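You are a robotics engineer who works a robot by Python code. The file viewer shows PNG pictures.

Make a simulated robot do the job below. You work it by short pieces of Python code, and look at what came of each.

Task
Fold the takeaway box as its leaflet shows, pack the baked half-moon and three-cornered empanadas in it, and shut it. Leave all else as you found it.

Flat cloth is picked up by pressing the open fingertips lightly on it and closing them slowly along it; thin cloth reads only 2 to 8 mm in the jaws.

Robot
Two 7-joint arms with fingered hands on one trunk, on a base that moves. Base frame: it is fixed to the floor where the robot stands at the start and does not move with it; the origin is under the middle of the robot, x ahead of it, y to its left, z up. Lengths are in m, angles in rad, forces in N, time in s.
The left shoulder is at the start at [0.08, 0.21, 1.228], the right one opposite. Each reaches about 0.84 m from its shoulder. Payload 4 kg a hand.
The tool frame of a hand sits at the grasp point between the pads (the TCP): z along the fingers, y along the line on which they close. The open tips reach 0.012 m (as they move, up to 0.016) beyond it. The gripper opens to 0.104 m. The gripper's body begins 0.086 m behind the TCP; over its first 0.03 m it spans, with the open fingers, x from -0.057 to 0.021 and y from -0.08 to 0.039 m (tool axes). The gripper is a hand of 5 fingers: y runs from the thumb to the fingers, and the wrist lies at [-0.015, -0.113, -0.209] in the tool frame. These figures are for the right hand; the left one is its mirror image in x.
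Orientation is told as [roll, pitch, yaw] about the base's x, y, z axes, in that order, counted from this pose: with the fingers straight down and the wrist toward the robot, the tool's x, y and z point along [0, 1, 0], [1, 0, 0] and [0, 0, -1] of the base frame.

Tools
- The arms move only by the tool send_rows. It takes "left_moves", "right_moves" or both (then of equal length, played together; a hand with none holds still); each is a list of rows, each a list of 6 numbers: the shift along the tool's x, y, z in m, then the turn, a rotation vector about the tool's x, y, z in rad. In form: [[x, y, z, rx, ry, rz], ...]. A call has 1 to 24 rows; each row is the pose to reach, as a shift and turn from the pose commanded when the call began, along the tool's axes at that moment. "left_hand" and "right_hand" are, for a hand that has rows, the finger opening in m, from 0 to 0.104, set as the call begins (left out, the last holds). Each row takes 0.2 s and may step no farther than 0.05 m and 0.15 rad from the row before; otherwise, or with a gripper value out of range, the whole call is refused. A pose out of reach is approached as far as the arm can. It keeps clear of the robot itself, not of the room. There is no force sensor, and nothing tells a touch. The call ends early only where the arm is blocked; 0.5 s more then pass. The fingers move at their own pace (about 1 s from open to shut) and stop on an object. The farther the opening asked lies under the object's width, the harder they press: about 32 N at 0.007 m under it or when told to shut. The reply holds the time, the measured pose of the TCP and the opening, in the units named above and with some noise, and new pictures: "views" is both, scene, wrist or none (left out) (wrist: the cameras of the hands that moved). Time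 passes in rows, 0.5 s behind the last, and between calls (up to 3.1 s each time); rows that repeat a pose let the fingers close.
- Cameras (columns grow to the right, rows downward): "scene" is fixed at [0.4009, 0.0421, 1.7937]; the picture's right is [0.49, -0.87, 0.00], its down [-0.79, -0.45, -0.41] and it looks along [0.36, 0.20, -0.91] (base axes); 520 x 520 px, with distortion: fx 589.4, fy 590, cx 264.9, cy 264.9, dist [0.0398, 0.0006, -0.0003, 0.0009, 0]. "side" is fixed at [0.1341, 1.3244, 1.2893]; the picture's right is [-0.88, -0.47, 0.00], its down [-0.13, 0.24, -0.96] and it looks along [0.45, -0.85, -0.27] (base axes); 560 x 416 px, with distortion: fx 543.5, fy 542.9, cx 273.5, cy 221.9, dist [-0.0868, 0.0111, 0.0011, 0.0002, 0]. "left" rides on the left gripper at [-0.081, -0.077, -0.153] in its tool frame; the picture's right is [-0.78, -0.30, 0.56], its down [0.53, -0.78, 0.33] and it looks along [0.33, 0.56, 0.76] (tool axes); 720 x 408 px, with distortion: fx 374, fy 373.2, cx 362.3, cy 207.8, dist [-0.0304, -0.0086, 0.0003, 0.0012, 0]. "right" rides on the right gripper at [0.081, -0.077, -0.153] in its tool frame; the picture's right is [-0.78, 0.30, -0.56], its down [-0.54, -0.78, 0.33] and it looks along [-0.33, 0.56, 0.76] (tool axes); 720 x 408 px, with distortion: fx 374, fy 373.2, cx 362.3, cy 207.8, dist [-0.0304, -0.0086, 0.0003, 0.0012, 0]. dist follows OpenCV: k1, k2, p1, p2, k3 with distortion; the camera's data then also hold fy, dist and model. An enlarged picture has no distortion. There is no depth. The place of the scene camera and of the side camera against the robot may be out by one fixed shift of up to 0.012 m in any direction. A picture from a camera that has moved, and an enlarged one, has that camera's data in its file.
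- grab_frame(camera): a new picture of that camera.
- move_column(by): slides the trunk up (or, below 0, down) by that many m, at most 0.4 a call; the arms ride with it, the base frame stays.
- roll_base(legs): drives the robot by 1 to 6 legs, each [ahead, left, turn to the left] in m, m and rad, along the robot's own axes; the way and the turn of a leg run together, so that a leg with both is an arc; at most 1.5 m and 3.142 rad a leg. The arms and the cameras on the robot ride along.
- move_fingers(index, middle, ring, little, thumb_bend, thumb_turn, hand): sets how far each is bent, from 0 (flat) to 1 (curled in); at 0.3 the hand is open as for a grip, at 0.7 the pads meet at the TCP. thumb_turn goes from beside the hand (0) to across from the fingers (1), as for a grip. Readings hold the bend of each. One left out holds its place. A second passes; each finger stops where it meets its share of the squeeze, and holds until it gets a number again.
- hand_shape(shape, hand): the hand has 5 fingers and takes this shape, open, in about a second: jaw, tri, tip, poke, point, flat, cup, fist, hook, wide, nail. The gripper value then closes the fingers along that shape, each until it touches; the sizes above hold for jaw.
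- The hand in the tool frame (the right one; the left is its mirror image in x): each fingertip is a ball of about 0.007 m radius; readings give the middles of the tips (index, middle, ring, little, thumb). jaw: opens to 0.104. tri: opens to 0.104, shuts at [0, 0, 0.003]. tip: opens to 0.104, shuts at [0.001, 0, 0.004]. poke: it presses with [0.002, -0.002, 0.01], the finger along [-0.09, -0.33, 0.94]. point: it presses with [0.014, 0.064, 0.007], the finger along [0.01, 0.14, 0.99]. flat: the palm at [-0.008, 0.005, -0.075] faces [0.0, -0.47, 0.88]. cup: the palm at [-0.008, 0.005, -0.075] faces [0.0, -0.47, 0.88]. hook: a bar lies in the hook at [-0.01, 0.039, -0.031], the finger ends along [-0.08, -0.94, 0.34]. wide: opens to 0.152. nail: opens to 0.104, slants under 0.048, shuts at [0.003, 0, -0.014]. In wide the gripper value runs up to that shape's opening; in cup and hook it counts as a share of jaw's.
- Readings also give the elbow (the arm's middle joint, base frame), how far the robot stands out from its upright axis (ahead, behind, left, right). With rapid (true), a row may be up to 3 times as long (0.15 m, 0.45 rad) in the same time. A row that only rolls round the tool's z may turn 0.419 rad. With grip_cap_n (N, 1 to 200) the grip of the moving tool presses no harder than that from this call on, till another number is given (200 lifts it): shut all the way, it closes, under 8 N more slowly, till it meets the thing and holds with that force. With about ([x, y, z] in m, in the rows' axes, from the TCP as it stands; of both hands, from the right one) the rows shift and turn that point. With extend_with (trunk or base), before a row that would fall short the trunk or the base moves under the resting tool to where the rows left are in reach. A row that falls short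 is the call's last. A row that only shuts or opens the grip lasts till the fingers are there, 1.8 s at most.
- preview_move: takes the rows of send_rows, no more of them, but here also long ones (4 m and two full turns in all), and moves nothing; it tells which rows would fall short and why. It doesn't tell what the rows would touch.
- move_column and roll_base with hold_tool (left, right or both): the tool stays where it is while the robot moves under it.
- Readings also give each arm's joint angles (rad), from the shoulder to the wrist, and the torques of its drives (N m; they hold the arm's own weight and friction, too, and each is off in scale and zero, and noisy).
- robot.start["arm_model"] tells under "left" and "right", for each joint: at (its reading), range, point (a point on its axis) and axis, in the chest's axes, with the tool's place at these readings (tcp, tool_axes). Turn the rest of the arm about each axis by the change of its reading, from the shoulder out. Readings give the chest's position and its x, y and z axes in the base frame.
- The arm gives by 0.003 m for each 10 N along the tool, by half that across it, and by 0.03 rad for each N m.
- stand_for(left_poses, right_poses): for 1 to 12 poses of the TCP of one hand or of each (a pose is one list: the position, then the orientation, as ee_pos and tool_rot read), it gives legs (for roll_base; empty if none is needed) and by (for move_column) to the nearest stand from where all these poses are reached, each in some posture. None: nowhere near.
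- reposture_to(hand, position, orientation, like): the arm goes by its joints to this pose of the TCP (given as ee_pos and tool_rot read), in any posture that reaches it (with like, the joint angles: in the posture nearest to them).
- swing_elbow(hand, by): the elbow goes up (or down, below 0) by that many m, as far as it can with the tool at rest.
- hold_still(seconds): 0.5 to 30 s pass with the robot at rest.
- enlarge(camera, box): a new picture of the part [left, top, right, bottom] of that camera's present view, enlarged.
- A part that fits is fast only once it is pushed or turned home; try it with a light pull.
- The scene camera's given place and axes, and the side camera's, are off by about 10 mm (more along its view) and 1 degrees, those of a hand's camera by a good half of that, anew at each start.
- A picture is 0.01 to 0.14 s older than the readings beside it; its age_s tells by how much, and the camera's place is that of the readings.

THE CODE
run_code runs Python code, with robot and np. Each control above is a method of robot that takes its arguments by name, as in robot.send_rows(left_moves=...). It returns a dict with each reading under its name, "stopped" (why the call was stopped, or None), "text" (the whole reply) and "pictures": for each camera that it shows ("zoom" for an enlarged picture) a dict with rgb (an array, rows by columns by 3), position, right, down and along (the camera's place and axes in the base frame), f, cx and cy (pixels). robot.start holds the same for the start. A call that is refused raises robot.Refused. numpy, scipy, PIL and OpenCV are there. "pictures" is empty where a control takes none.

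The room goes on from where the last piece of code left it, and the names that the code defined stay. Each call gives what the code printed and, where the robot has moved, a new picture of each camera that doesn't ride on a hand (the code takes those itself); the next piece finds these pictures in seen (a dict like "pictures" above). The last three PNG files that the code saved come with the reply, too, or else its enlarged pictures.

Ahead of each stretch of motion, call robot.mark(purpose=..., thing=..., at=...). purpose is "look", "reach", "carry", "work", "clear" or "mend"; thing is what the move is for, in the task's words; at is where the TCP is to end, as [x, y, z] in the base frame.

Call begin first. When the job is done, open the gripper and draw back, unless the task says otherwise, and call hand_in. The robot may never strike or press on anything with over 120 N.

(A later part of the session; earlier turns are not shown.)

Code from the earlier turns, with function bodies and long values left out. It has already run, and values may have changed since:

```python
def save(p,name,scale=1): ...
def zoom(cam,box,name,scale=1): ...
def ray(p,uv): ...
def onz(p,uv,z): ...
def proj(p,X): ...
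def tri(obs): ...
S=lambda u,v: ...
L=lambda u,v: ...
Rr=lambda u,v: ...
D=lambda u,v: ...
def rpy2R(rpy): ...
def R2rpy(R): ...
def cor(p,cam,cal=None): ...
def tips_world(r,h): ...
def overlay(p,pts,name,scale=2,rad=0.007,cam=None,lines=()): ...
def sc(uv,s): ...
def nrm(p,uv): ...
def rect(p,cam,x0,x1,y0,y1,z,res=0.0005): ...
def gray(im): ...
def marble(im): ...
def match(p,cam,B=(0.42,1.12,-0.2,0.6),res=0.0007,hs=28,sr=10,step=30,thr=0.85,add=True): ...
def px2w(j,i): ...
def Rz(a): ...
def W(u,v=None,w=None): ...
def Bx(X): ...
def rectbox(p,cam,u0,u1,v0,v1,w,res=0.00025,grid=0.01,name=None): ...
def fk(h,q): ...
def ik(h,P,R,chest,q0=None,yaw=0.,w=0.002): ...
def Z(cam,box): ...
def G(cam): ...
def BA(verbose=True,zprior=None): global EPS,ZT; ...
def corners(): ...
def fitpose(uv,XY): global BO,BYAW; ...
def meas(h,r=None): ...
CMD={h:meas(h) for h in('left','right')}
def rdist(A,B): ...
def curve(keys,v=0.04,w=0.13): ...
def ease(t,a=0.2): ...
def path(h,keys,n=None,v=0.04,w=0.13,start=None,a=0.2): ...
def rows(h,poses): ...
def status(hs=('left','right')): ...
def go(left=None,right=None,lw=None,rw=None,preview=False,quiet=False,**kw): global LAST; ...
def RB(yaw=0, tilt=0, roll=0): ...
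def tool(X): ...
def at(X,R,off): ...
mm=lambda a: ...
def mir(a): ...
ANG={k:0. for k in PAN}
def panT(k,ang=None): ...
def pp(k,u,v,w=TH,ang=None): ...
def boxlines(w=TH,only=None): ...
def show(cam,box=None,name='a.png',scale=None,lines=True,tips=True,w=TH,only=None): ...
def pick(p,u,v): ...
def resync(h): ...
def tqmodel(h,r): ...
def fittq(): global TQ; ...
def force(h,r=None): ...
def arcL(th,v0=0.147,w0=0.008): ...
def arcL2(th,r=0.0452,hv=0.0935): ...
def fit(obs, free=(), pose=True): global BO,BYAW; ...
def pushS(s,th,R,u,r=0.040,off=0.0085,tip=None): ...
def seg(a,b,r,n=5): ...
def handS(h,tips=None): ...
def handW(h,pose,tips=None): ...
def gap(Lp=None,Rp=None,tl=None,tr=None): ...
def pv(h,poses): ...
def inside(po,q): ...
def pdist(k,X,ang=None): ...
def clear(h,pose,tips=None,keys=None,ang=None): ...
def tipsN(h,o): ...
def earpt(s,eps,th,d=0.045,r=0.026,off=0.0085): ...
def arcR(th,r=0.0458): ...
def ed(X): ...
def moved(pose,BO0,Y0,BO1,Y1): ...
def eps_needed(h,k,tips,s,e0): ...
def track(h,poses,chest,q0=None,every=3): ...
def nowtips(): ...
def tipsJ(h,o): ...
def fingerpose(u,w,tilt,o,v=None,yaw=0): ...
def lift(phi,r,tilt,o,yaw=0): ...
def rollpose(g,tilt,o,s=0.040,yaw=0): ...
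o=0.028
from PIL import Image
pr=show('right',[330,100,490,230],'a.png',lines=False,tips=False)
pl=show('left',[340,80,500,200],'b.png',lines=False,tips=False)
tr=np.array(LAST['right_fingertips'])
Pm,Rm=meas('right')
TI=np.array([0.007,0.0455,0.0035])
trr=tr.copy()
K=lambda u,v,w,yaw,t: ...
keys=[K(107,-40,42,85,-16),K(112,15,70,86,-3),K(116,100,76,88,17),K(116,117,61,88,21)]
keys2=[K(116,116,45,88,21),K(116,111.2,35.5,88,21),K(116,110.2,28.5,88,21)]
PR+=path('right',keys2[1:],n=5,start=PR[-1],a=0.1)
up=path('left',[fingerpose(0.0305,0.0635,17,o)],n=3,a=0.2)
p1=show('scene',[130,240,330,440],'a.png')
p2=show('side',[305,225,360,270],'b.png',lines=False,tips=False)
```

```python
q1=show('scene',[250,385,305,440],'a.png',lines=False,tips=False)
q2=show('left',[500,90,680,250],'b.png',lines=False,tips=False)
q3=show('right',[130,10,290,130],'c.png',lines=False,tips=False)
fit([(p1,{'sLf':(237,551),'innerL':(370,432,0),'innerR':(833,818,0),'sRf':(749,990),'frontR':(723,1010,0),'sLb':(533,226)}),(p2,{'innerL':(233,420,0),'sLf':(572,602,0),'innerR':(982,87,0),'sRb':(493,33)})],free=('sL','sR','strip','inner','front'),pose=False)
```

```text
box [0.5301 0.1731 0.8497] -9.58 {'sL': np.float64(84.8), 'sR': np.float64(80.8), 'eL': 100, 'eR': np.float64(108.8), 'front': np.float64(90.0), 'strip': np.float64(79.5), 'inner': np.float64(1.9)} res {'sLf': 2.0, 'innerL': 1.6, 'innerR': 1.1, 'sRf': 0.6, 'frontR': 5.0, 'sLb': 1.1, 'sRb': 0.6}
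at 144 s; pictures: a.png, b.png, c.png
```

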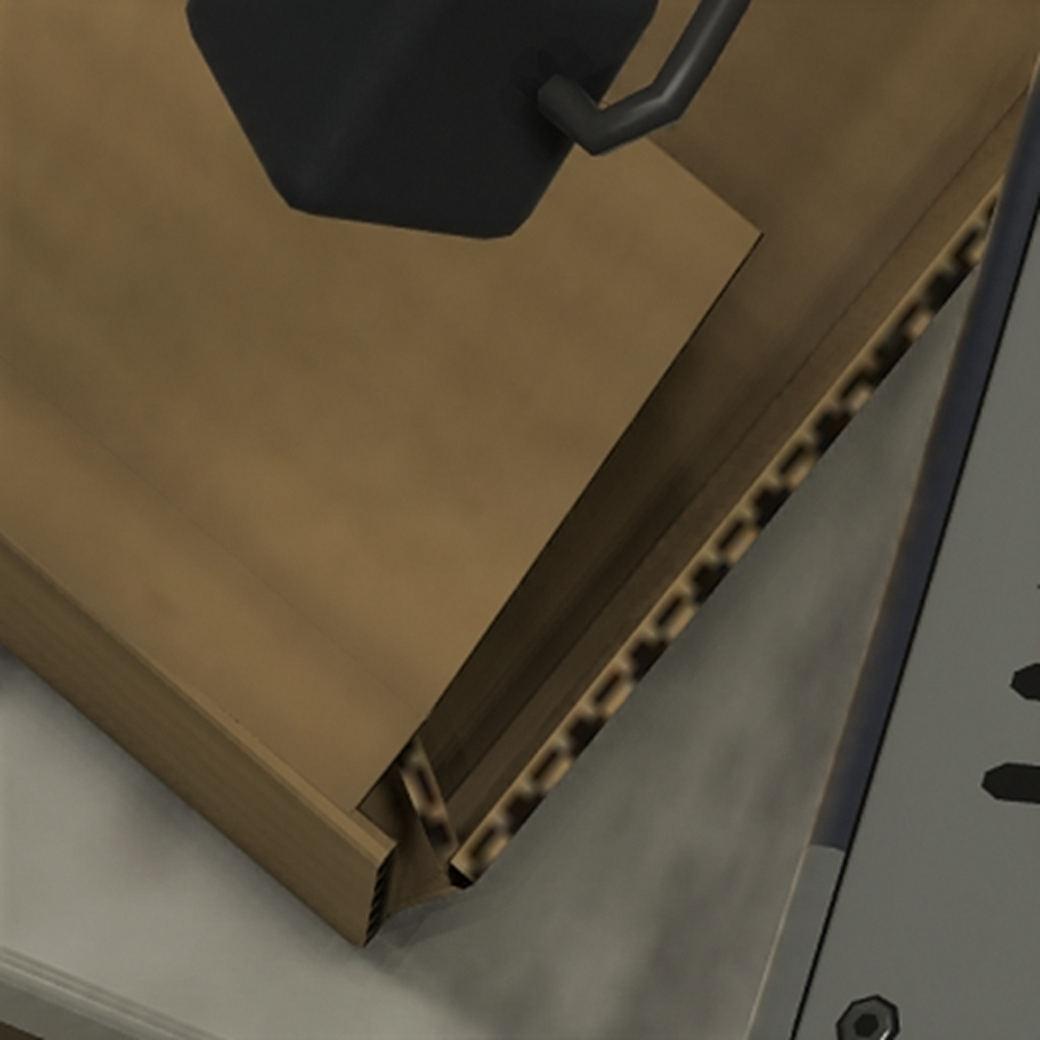

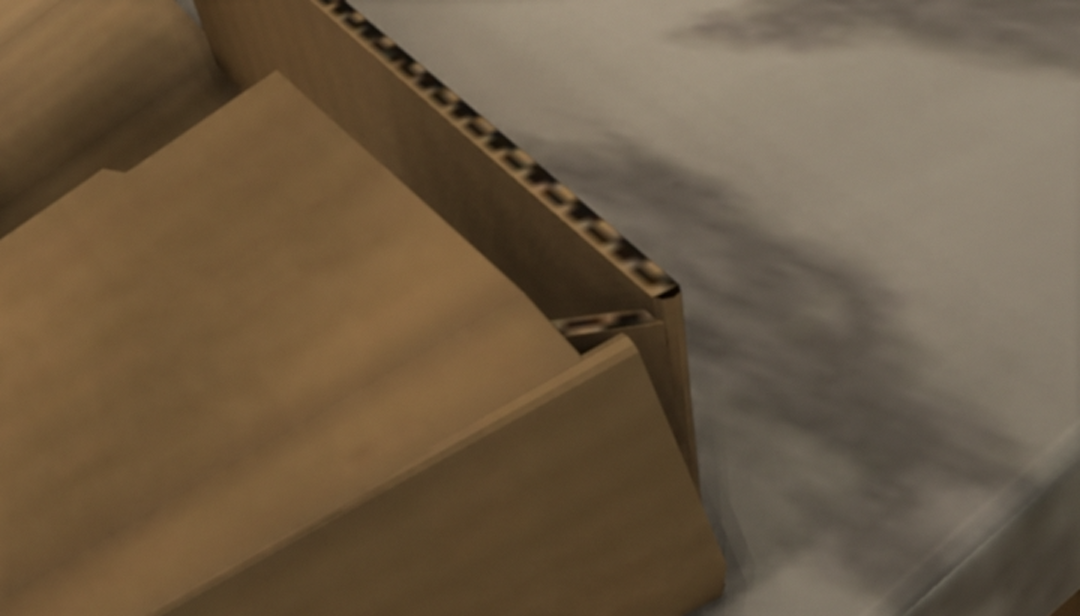

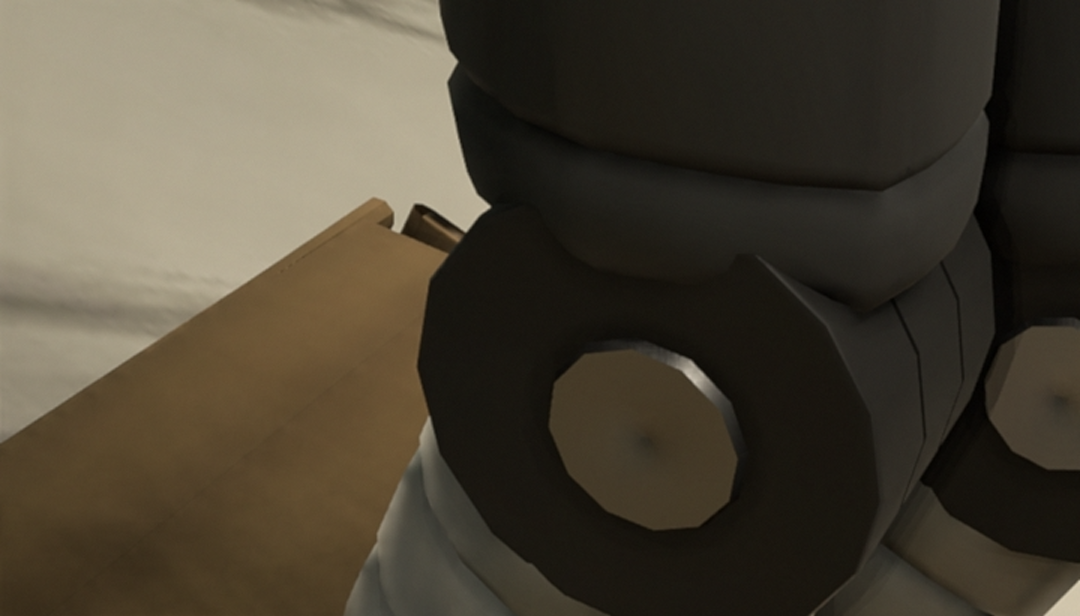

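```python
def gam(cam,box,name,g=0.6,s=2):
    q=Z(cam,box); a=q['rgb'].astype(float); a=np.clip((a/np.percentile(a,99.5))**g*255,0,255).astype('uint8'); Image.fromarray(a).resize((int(a.shape[1]*s),int(a.shape[0]*s)),Image.BICUBIC).save(name); q['cam']=cam; q['sc']=s; return q
q1=gam('scene',[165,325,200,360],'a.png')
q2=gam('side',[322,245,345,265],'b.png')
q3=gam('left',[250,200,480,380],'c.png',s=1.5)
```

```text
at 144 s; pictures: a.png, b.png, c.png
```

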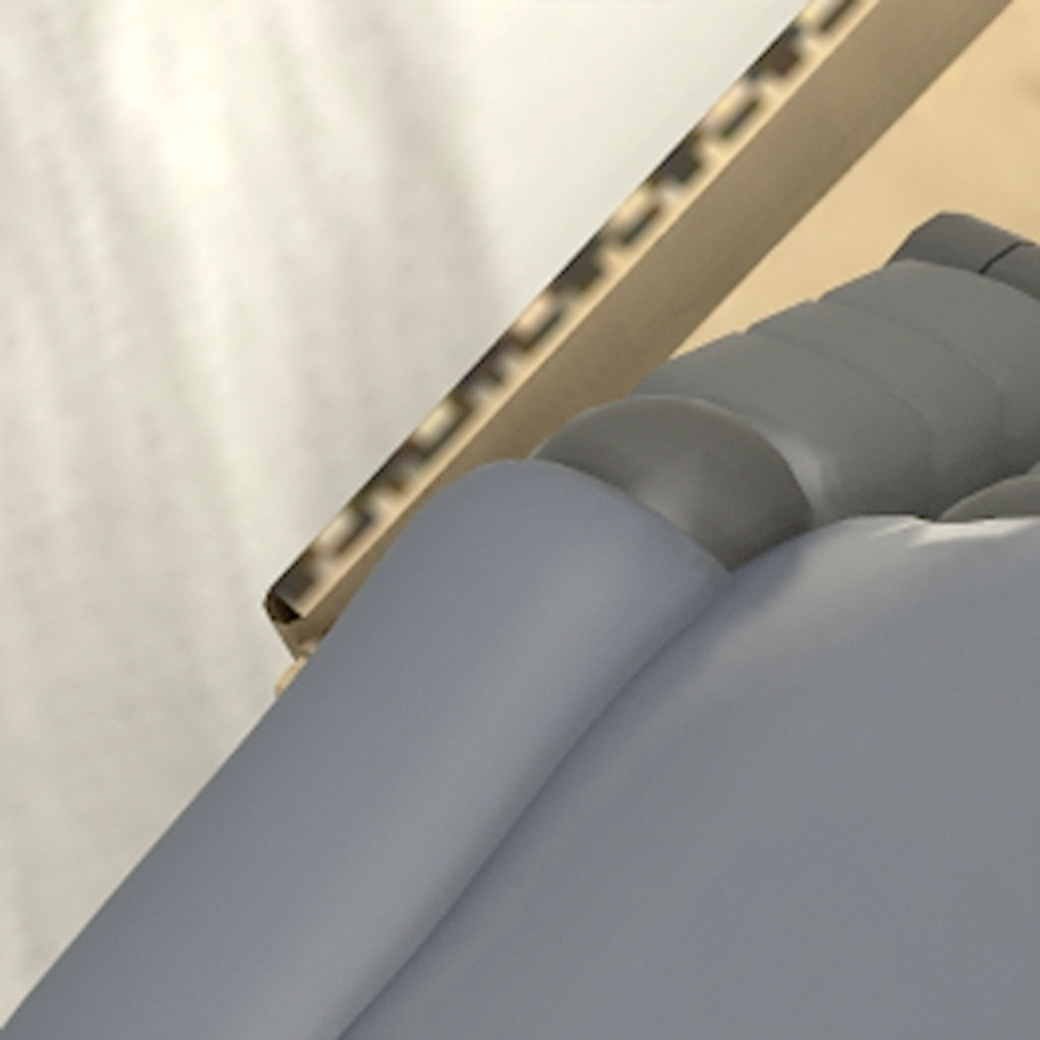

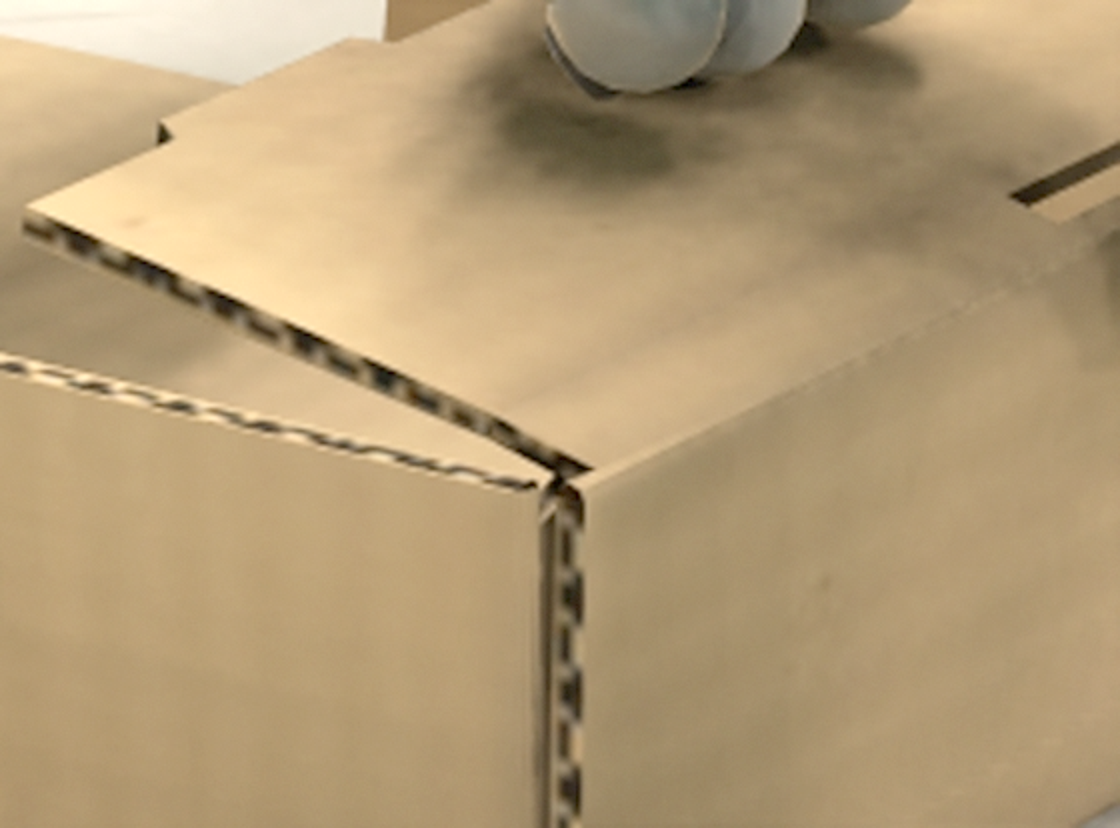

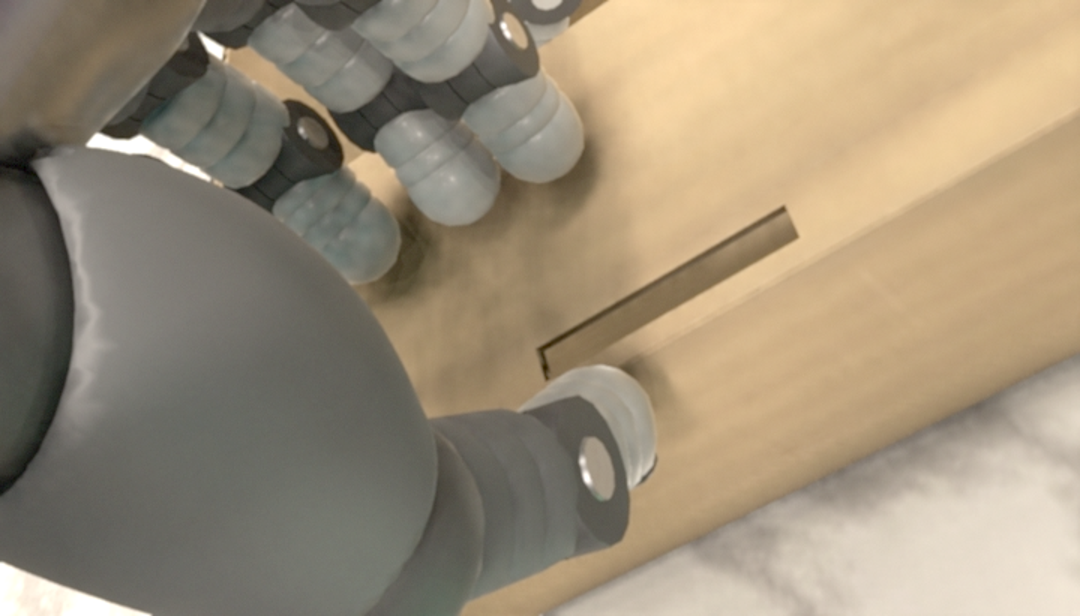

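```python
r=robot.move_fingers(index=0.445,hand='right'); LAST=r; status(); print(r['right_bend'],r['right_fingertips'])
p1=show('scene',[130,240,330,440],'a.png')
p2=show('side',[270,225,360,285],'b.png',tips=False)
```

```text
left box [ 9.4 13.  64.7] dev mm [0.6 0.9 2.5] rot [ 0.003 -0.001 -0.001] w 0.029 tips(box) [[30.6, 6.7, 66.9], [-10.9, 13.1, 54.2]] tq [-0.47, 5.77, 1.5, 4.13, -0.16, 0.46, -0.02]
right box [124.2  68.   26.1] dev mm [ 2.9  1.3 10.7] rot [-0.004 -0.004 -0.003] w 0.056 tips(box) [[120.5, 106.2, 35.2], [117.6, 38.4, 13.3]] tq [0.17, 7.28, -1.54, -0.14, -1.71, 0.7, -0.53]
[0.45, 0.99, 1.0, 1.0, 0.5, 0.98] [[0.005, 0.0388, 0.005], [-0.0087, -0.0037, -0.0556], [-0.0241, -0.0052, -0.0639], [-0.0372, -0.0055, -0.0689], [0.0055, -0.0324, 0.0014]]
at 145 s; pictures: scene, side, a.png, b.png
```

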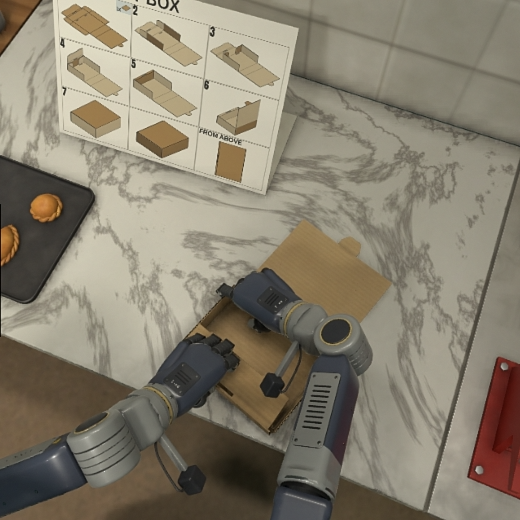

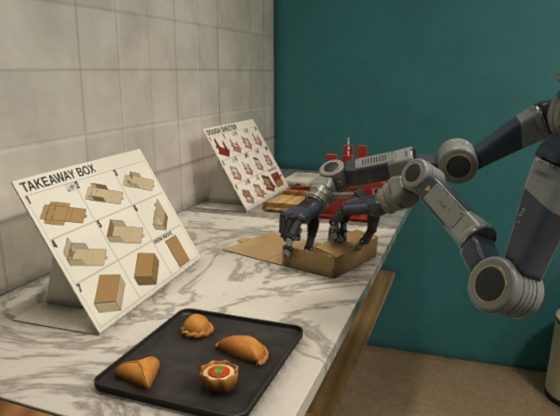

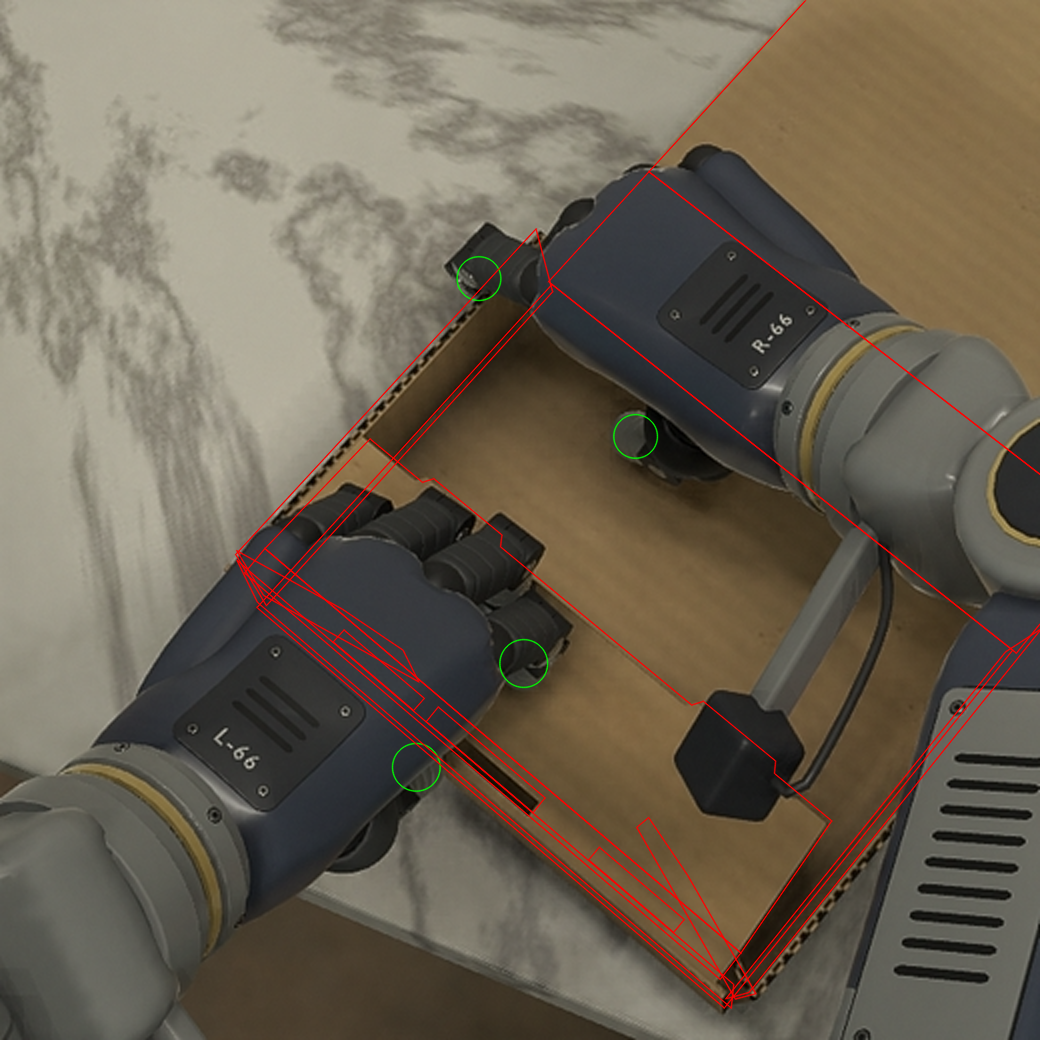

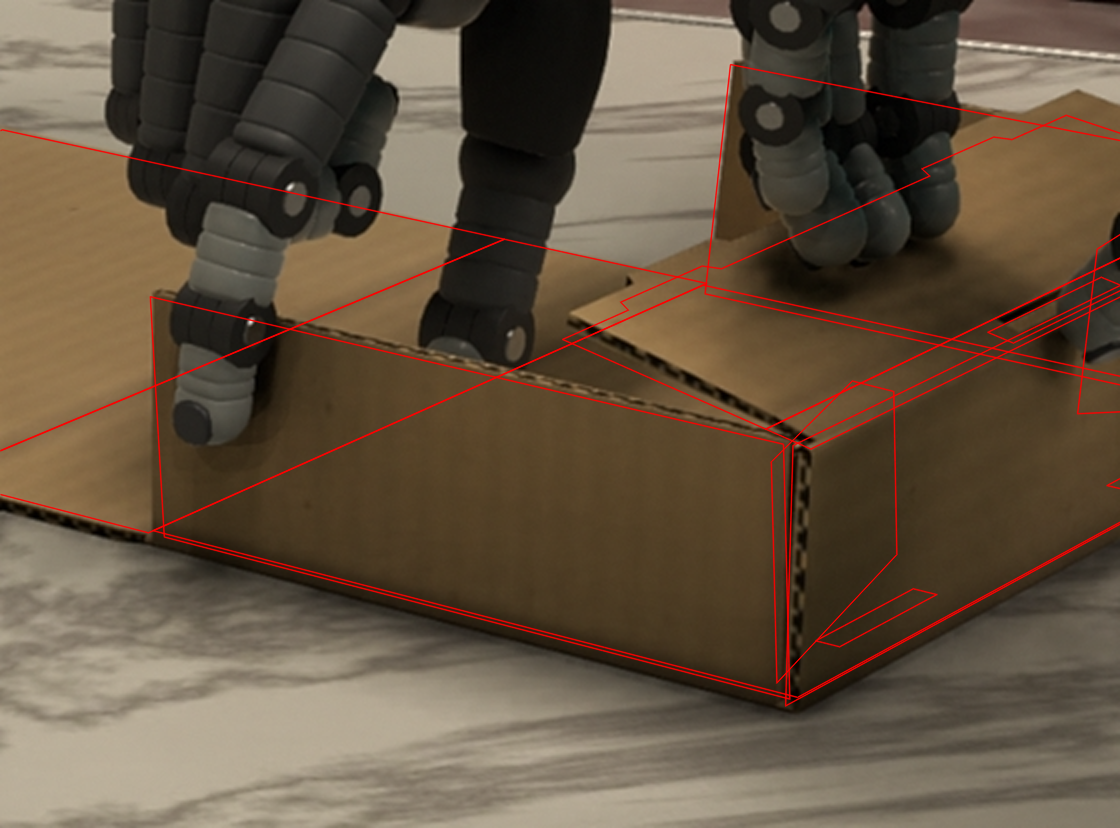

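```python
TI=np.array([0.005,0.039,0.005]); trr[0]=TI; trr[4]=[0.0055,-0.029,0.0013]
dn=path('left',[fingerpose(0.030,0.0572,17,o)],n=3,a=0.2)
keys=[K(116,110,45,88,21),K(116,108,66,88,19),K(115,80,78,88,12),K(112,0,68,86,-5),K(108,-50,44,84,-16),K(107,-53,28,84,-17)]
PR=[CMD['right']]*2+path('right',keys,v=0.03,w=0.11,a=0.2); PR+=path('right',[K(106,-47,14,84,-17),K(105.5,-44.2,3,84,-17)],n=5,start=PR[-1],a=0.1)
ANG.update(sL=88,sR=83,strip=86)
for p in PR: print(np.round(Bx(trr[[0,4]]@p[1].T+p[0])*1e3).tolist(),clear('right',p,trr,['sL','sR','inner','base']))
print(gap([dn[-1]],PR,None,trr))
r=go(left=dn,right=PR,preview=True)
if 'fall short' not in r['text']:
    robot.mark(purpose='mend',thing='right side wall of the box (hold upright to free its ear)',at=[float(x) for x in PR[-1][0]])
    r=go(left=dn,right=PR)
    print(force('left'),force('right'))
    ANG.update(sR=89,eR=100)
    p1=show('scene',[130,270,330,470],'a.png')
    p2=show('side',[305,225,360,270],'b.png',lines=False,tips=False)
    p3=show('right',[100,100,300,260],'c.png')
```

```text
[[118.0, 105.0, 25.0], [115.0, 40.0, 4.0]] {'sL': -8.4, 'sR': 52.2, 'inner': 49.6, 'base': -6.6}
[[118.0, 105.0, 25.0], [115.0, 40.0, 4.0]] {'sL': -8.4, 'sR': 52.2, 'inner': 49.6, 'base': -6.6}
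[[117.0, 107.0, 32.0], [114.0, 43.0, 11.0]] {'sL': -5.8, 'sR': 59.5, 'inner': 49.2, 'base': 0.1}
[[116.0, 110.0, 53.0], [113.0, 45.0, 32.0]] {'sL': 3.7, 'sR': 80.3, 'inner': 45.5, 'base': 21.5}
[[116.0, 100.0, 73.0], [113.0, 34.0, 58.0]] {'sL': 16.0, 'sR': 109.2, 'inner': 48.0, 'base': 47.0}
[[115.0, 72.0, 77.0], [112.0, 5.0, 69.0]] {'sL': 28.8, 'sR': 97.9, 'inner': 51.3, 'base': 58.2}
[[114.0, 45.0, 74.0], [110.0, -23.0, 72.0]] {'sL': 49.6, 'sR': 72.8, 'inner': 50.3, 'base': 62.0}
[[113.0, 16.0, 70.0], [108.0, -52.0, 76.0]] {'sL': 75.6, 'sR': 47.6, 'inner': 47.4, 'base': 60.2}
[[111.0, -13.0, 65.0], [106.0, -79.0, 78.0]] {'sL': 103.0, 'sR': 27.2, 'inner': 47.3, 'base': 55.1}
[[109.0, -43.0, 51.0], [102.0, -108.0, 72.0]] {'sL': 125.2, 'sR': 14.7, 'inner': 44.1, 'base': 41.4}
[[107.0, -52.0, 36.0], [100.0, -116.0, 59.0]] {'sL': 128.9, 'sR': 8.0, 'inner': 41.5, 'base': 26.3}
[[107.0, -53.0, 28.0], [100.0, -117.0, 51.0]] {'sL': 128.2, 'sR': 5.7, 'inner': 39.3, 'base': 18.0}
[[107.0, -51.0, 24.0], [99.0, -115.0, 47.0]] {'sL': 125.8, 'sR': 3.1, 'inner': 38.1, 'base': 14.0}
[[106.0, -49.0, 19.0], [99.0, -112.0, 42.0]] {'sL': 123.0, 'sR': -1.4, 'inner': 37.1, 'base': 8.6}
[[106.0, -47.0, 13.0], [99.0, -110.0, 36.0]] {'sL': 120.9, 'sR': -4.6, 'inner': 36.7, 'base': 3.0}
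[[106.0, -45.0, 7.0], [98.0, -109.0, 31.0]] {'sL': 119.1, 'sR': -9.7, 'inner': 36.4, 'base': -2.6}
[[105.0, -44.0, 3.0], [98.0, -108.0, 26.0]] {'sL': 118.0, 'sR': -10.1, 'inner': 36.2, 'base': -7.0}
[35. 35. 33. 37. 56. 63. 62. 61. 60. 66. 67. 66. 64. 62. 61. 61. 61.]
17 rows: every row is in reach
left fingertips at the last pose, as now bent (base frame): [[0.561, 0.174, 0.908], [0.564, 0.191, 0.908], [0.566, 0.208, 0.911], [0.567, 0.223, 0.924], [0.521, 0.187, 0.897]]
right fingertips at the last pose, as now bent (base frame): [[0.627, 0.112, 0.852], [0.633, 0.087, 0.922], [0.649, 0.083, 0.931], [0.661, 0.08, 0.936], [0.608, 0.048, 0.875]]
left box [ 8.8 13.  59.3] dev mm [0.5 0.9 3.4] rot [ 0.003 -0.009 -0.002] w 0.0291 tips(box) [[30.0, 6.7, 61.7], [-11.4, 13.1, 48.7]] tq [-0.6, 5.09, 1.2, 3.81, 0.16, 0.23, 0.0]
right box [106.3 -78.3  25.3] dev mm [-0.1  2.1  6.2] rot [ 0.014 -0.007  0.004] w 0.0556 tips(box) [[103.2, -43.3, 11.1], [100.7, -111.0, 31.4]] tq [-0.27, 9.9, 0.16, 1.52, -0.33, 0.41, -0.14]
[-0.5  0.5  5.6] [-2.1 -0.1 11.9]
at 149 s; pictures: scene, side, a.png, b.png, c.png
```

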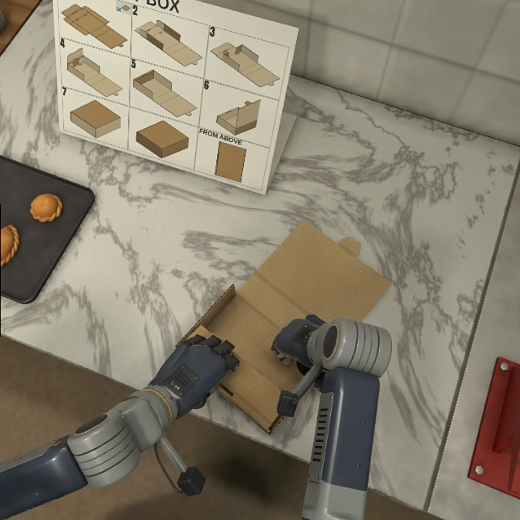

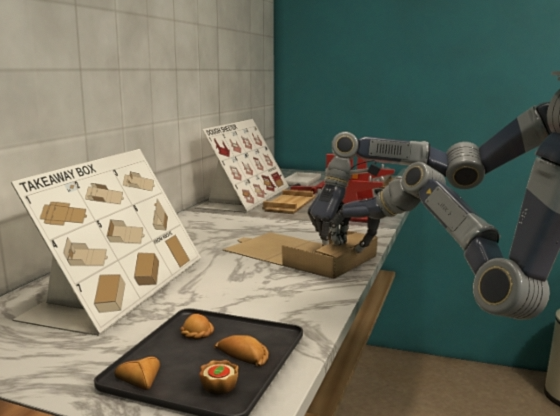

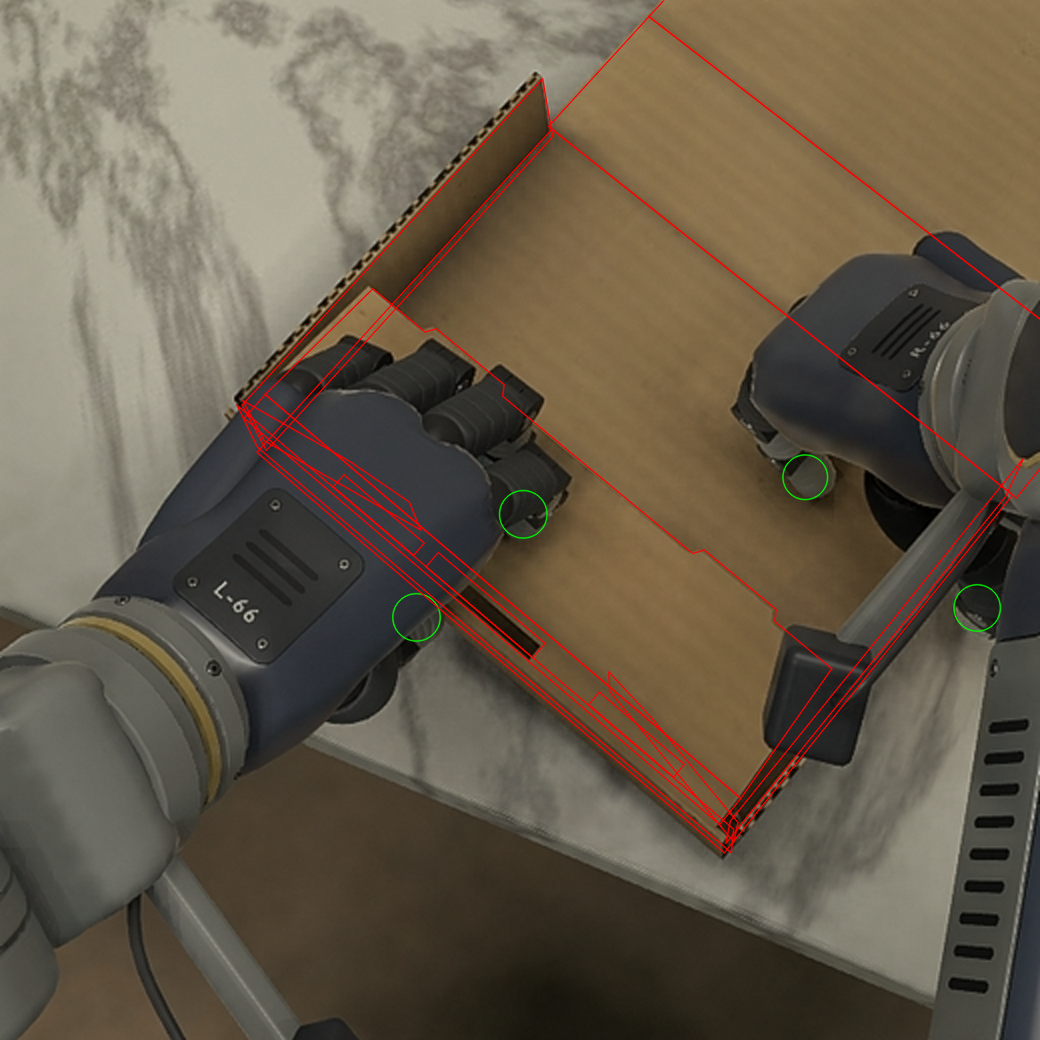

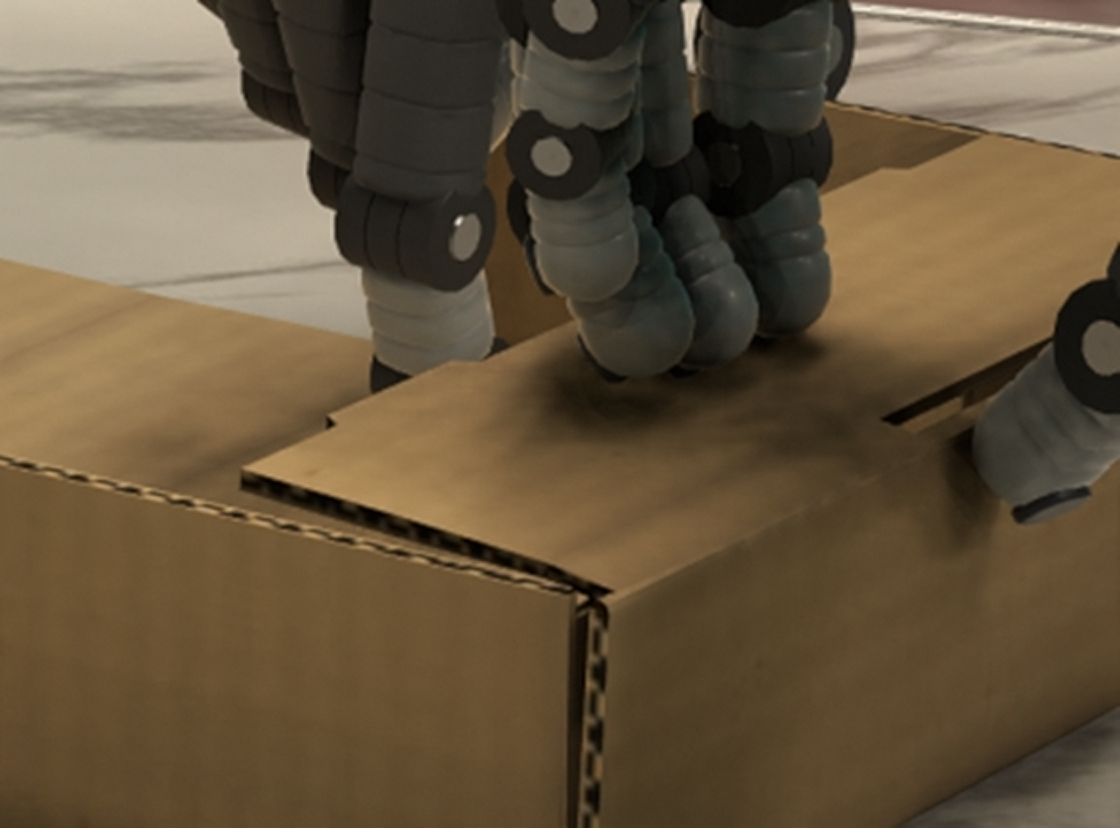

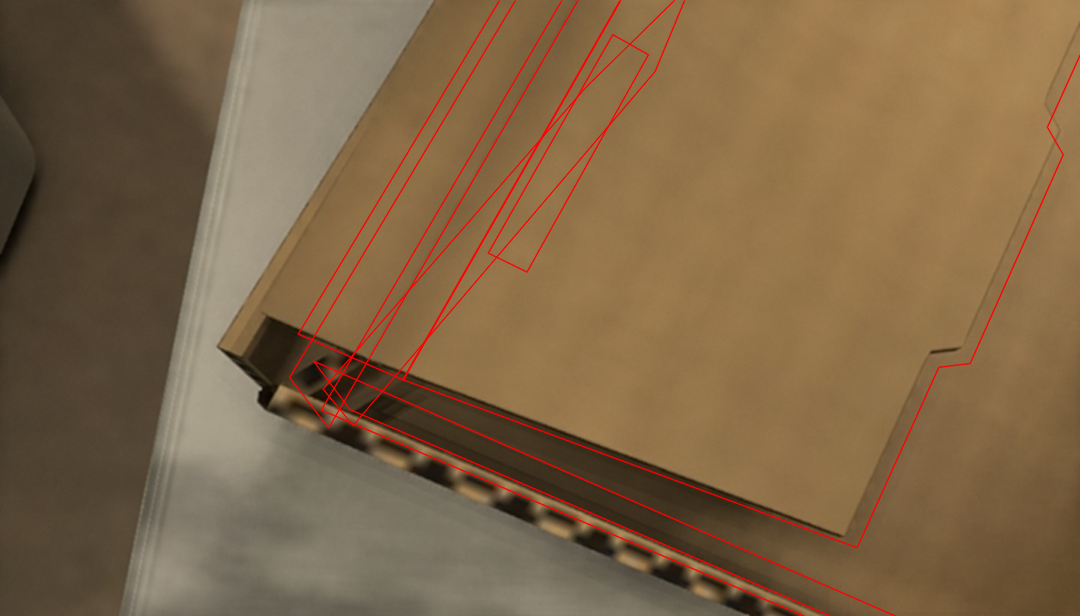

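```python
q1=gam('right',[125,140,205,200],'a.png',s=1.5)
q2=gam('scene',[260,405,292,437],'b.png')
print(LAST['right_bend'],nowtips()['right'][[0,4]])
```

```text
[0.47, 0.99, 1.0, 1.0, 0.5, 0.99] [[ 0.0064  0.0376  0.0051]
 [ 0.0031 -0.0335  0.0038]]
at 149 s; pictures: scene, side, a.png, b.png
```

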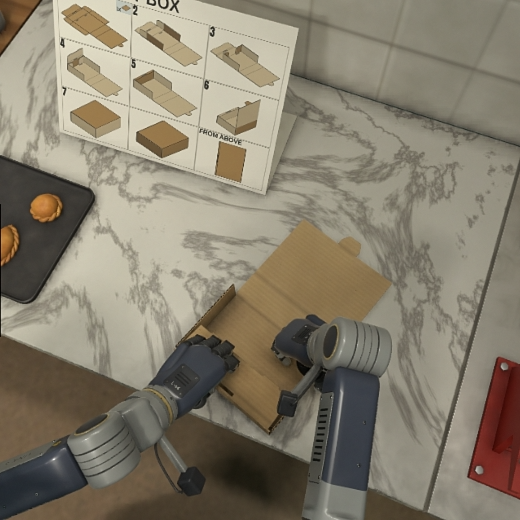

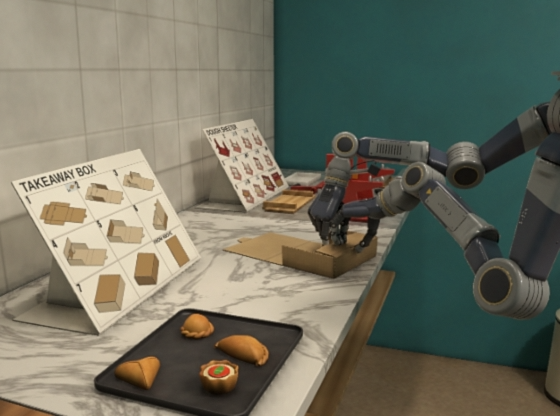

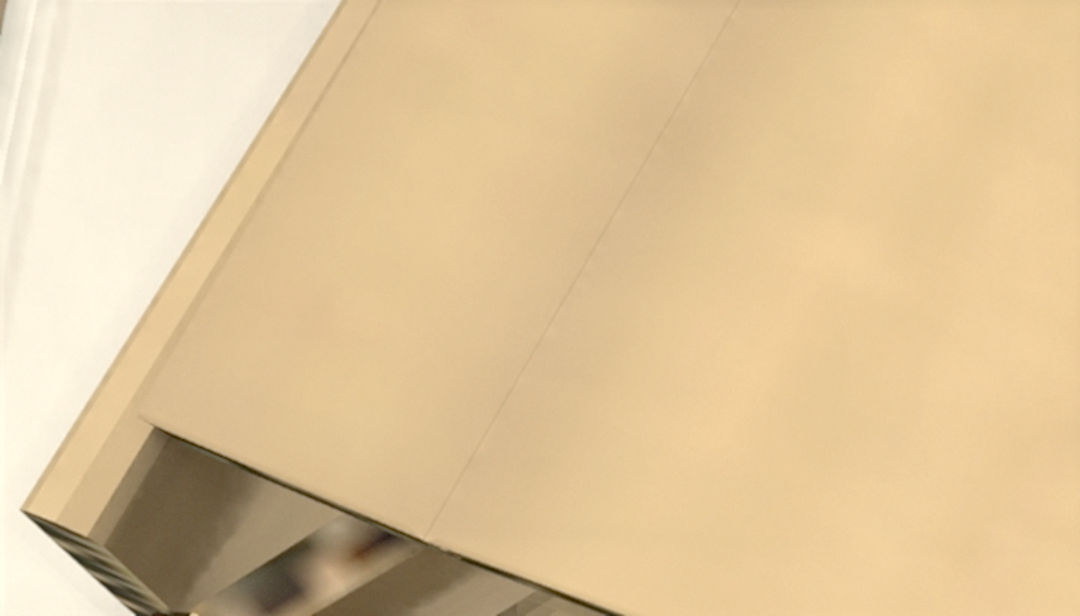

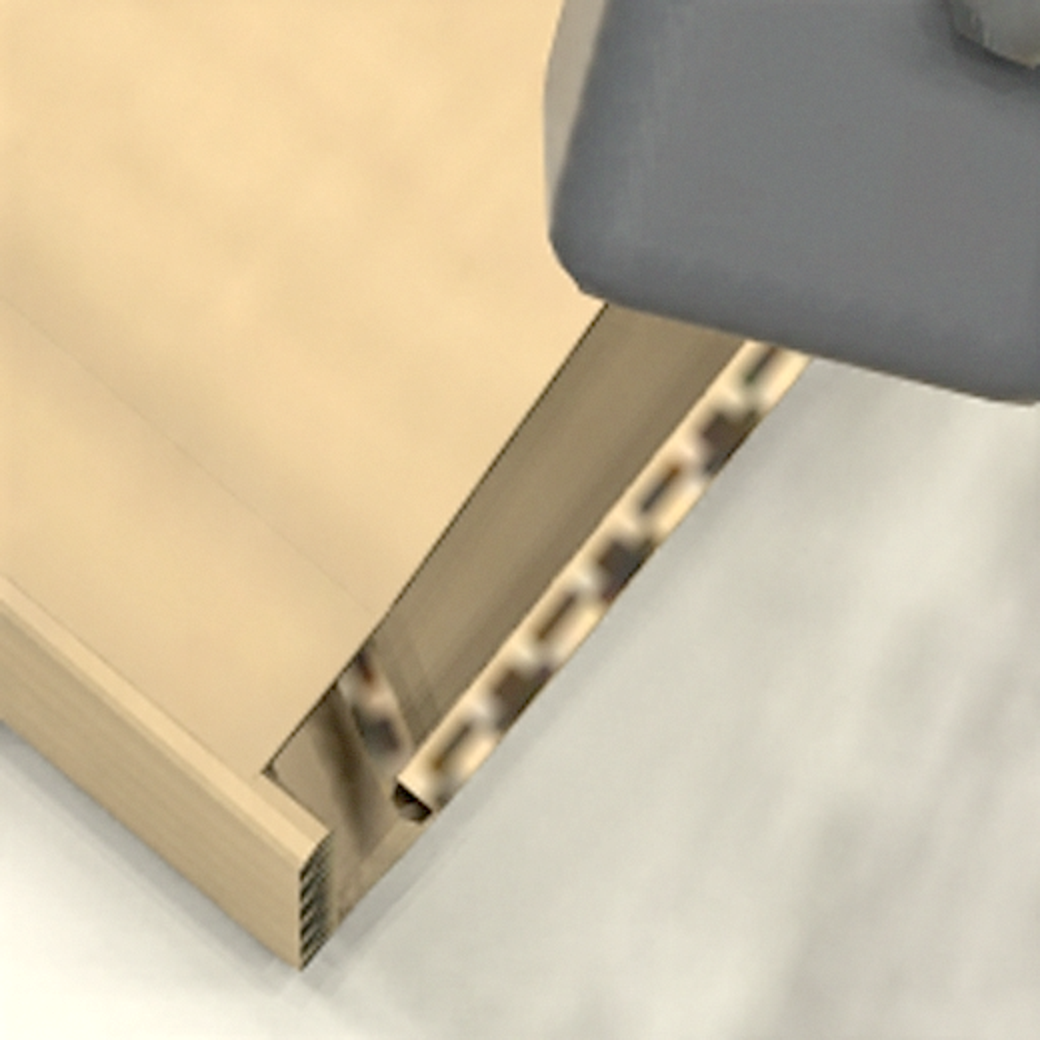

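```python
r=robot.move_fingers(thumb_bend=0.55,hand='right'); LAST=r; status(); print(r['right_bend'],r['right_fingertips'])
q1=gam('right',[120,150,200,210],'a.png',s=1.5)
q2=gam('scene',[260,405,292,437],'b.png')
```

```text
left box [ 9.1 13.4 59.2] dev mm [0.9 1.3 3.3] rot [ 0.003 -0.009 -0.002] w 0.0292 tips(box) [[30.3, 7.2, 61.6], [-11.1, 13.6, 48.6]] tq [-0.51, 4.61, 0.84, 4.27, 0.16, 0.21, -0.02]
right box [106.5 -80.   25.4] dev mm [-0.1  0.4  6.3] rot [ 0.014 -0.007  0.004] w 0.0513 tips(box) [[103.9, -43.5, 12.0], [101.0, -107.2, 30.5]] tq [-1.46, 9.64, 0.01, 2.16, -0.04, 0.53, -0.04]
[0.47, 0.99, 1.0, 1.0, 0.54, 0.99] [[0.0063, 0.0383, 0.0029], [-0.0087, -0.0037, -0.0556], [-0.0241, -0.0052, -0.0639], [-0.0372, -0.0055, -0.0689], [0.0027, -0.028, 0.0028]]
at 150 s; pictures: scene, side, a.png, b.png
```

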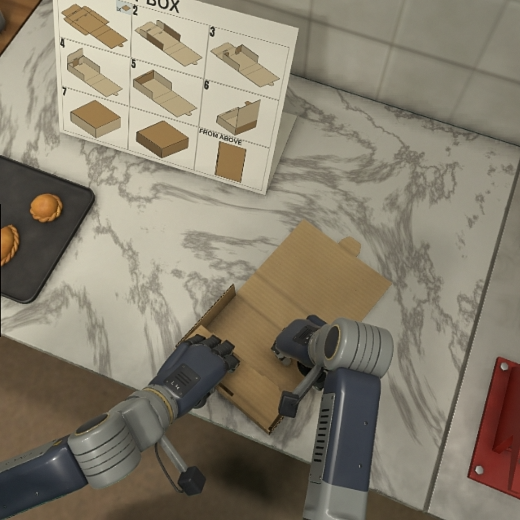

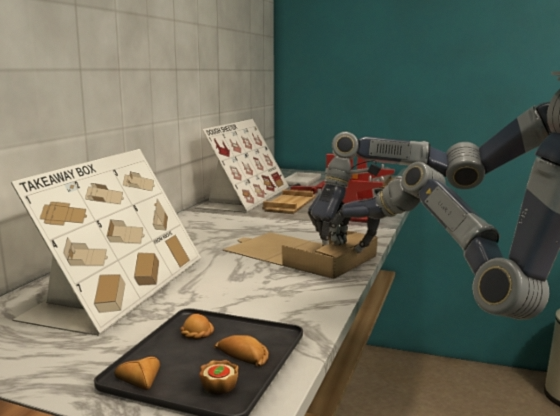

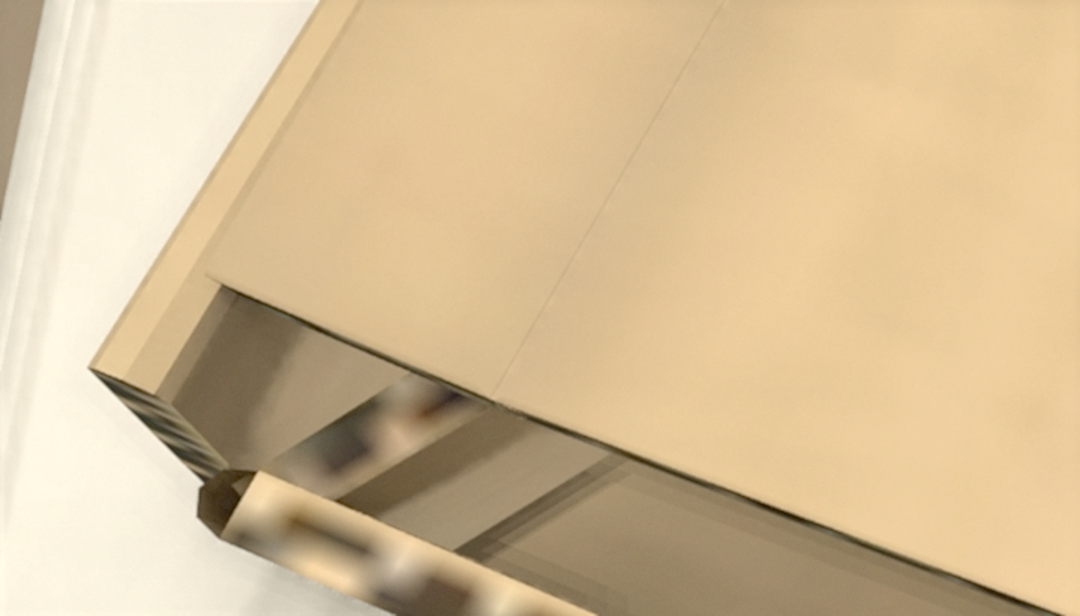

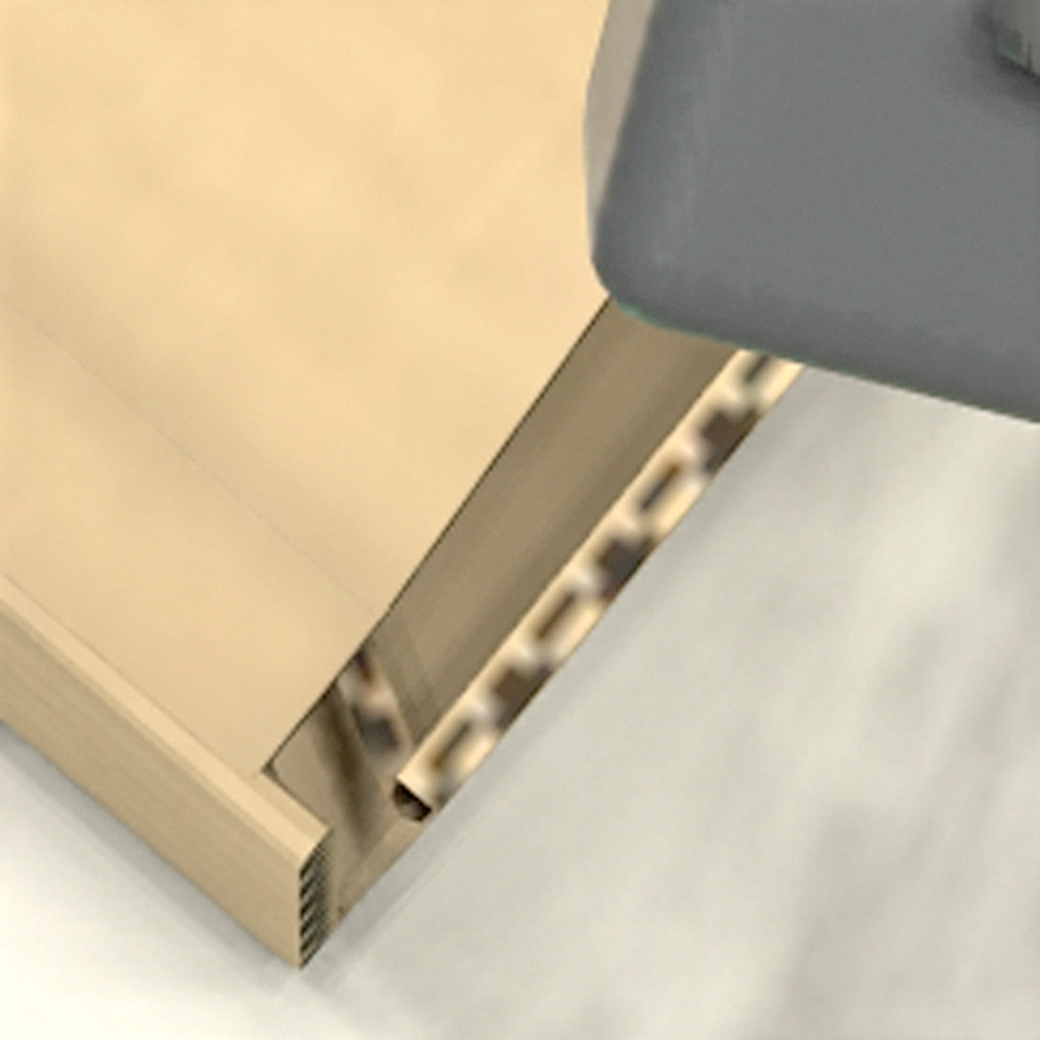

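```python
r=robot.move_fingers(thumb_bend=0.60,hand='right'); LAST=r; status(); print(r['right_bend'],r['right_fingertips'])
q1=gam('right',[120,150,200,210],'a.png',s=1.5)
q2=gam('scene',[260,405,292,437],'b.png')
```

```text
left box [ 8.5 12.2 59.6] dev mm [0.1 0.2 3.7] rot [ 0.002 -0.007 -0.003] w 0.0292 tips(box) [[29.7, 5.9, 62.0], [-11.7, 12.4, 49.0]] tq [0.12, 5.47, 1.88, 4.26, -0.64, 0.01, -0.06]
right box [108.2 -77.7  25.4] dev mm [1.9 2.4 6.3] rot [ 0.025 -0.01   0.005] w 0.0497 tips(box) [[106.7, -39.7, 11.2], [102.8, -101.5, 29.7]] tq [1.57, 9.71, -0.44, 0.61, -1.35, -0.5, -0.19]
[0.44, 0.99, 1.0, 1.0, 0.57, 0.99] [[0.0053, 0.0401, 0.0037], [-0.0087, -0.0037, -0.0556], [-0.0241, -0.0052, -0.0639], [-0.0372, -0.0055, -0.0689], [0.003, -0.0245, 0.0024]]
at 151 s; pictures: scene, side, a.png, b.png
```

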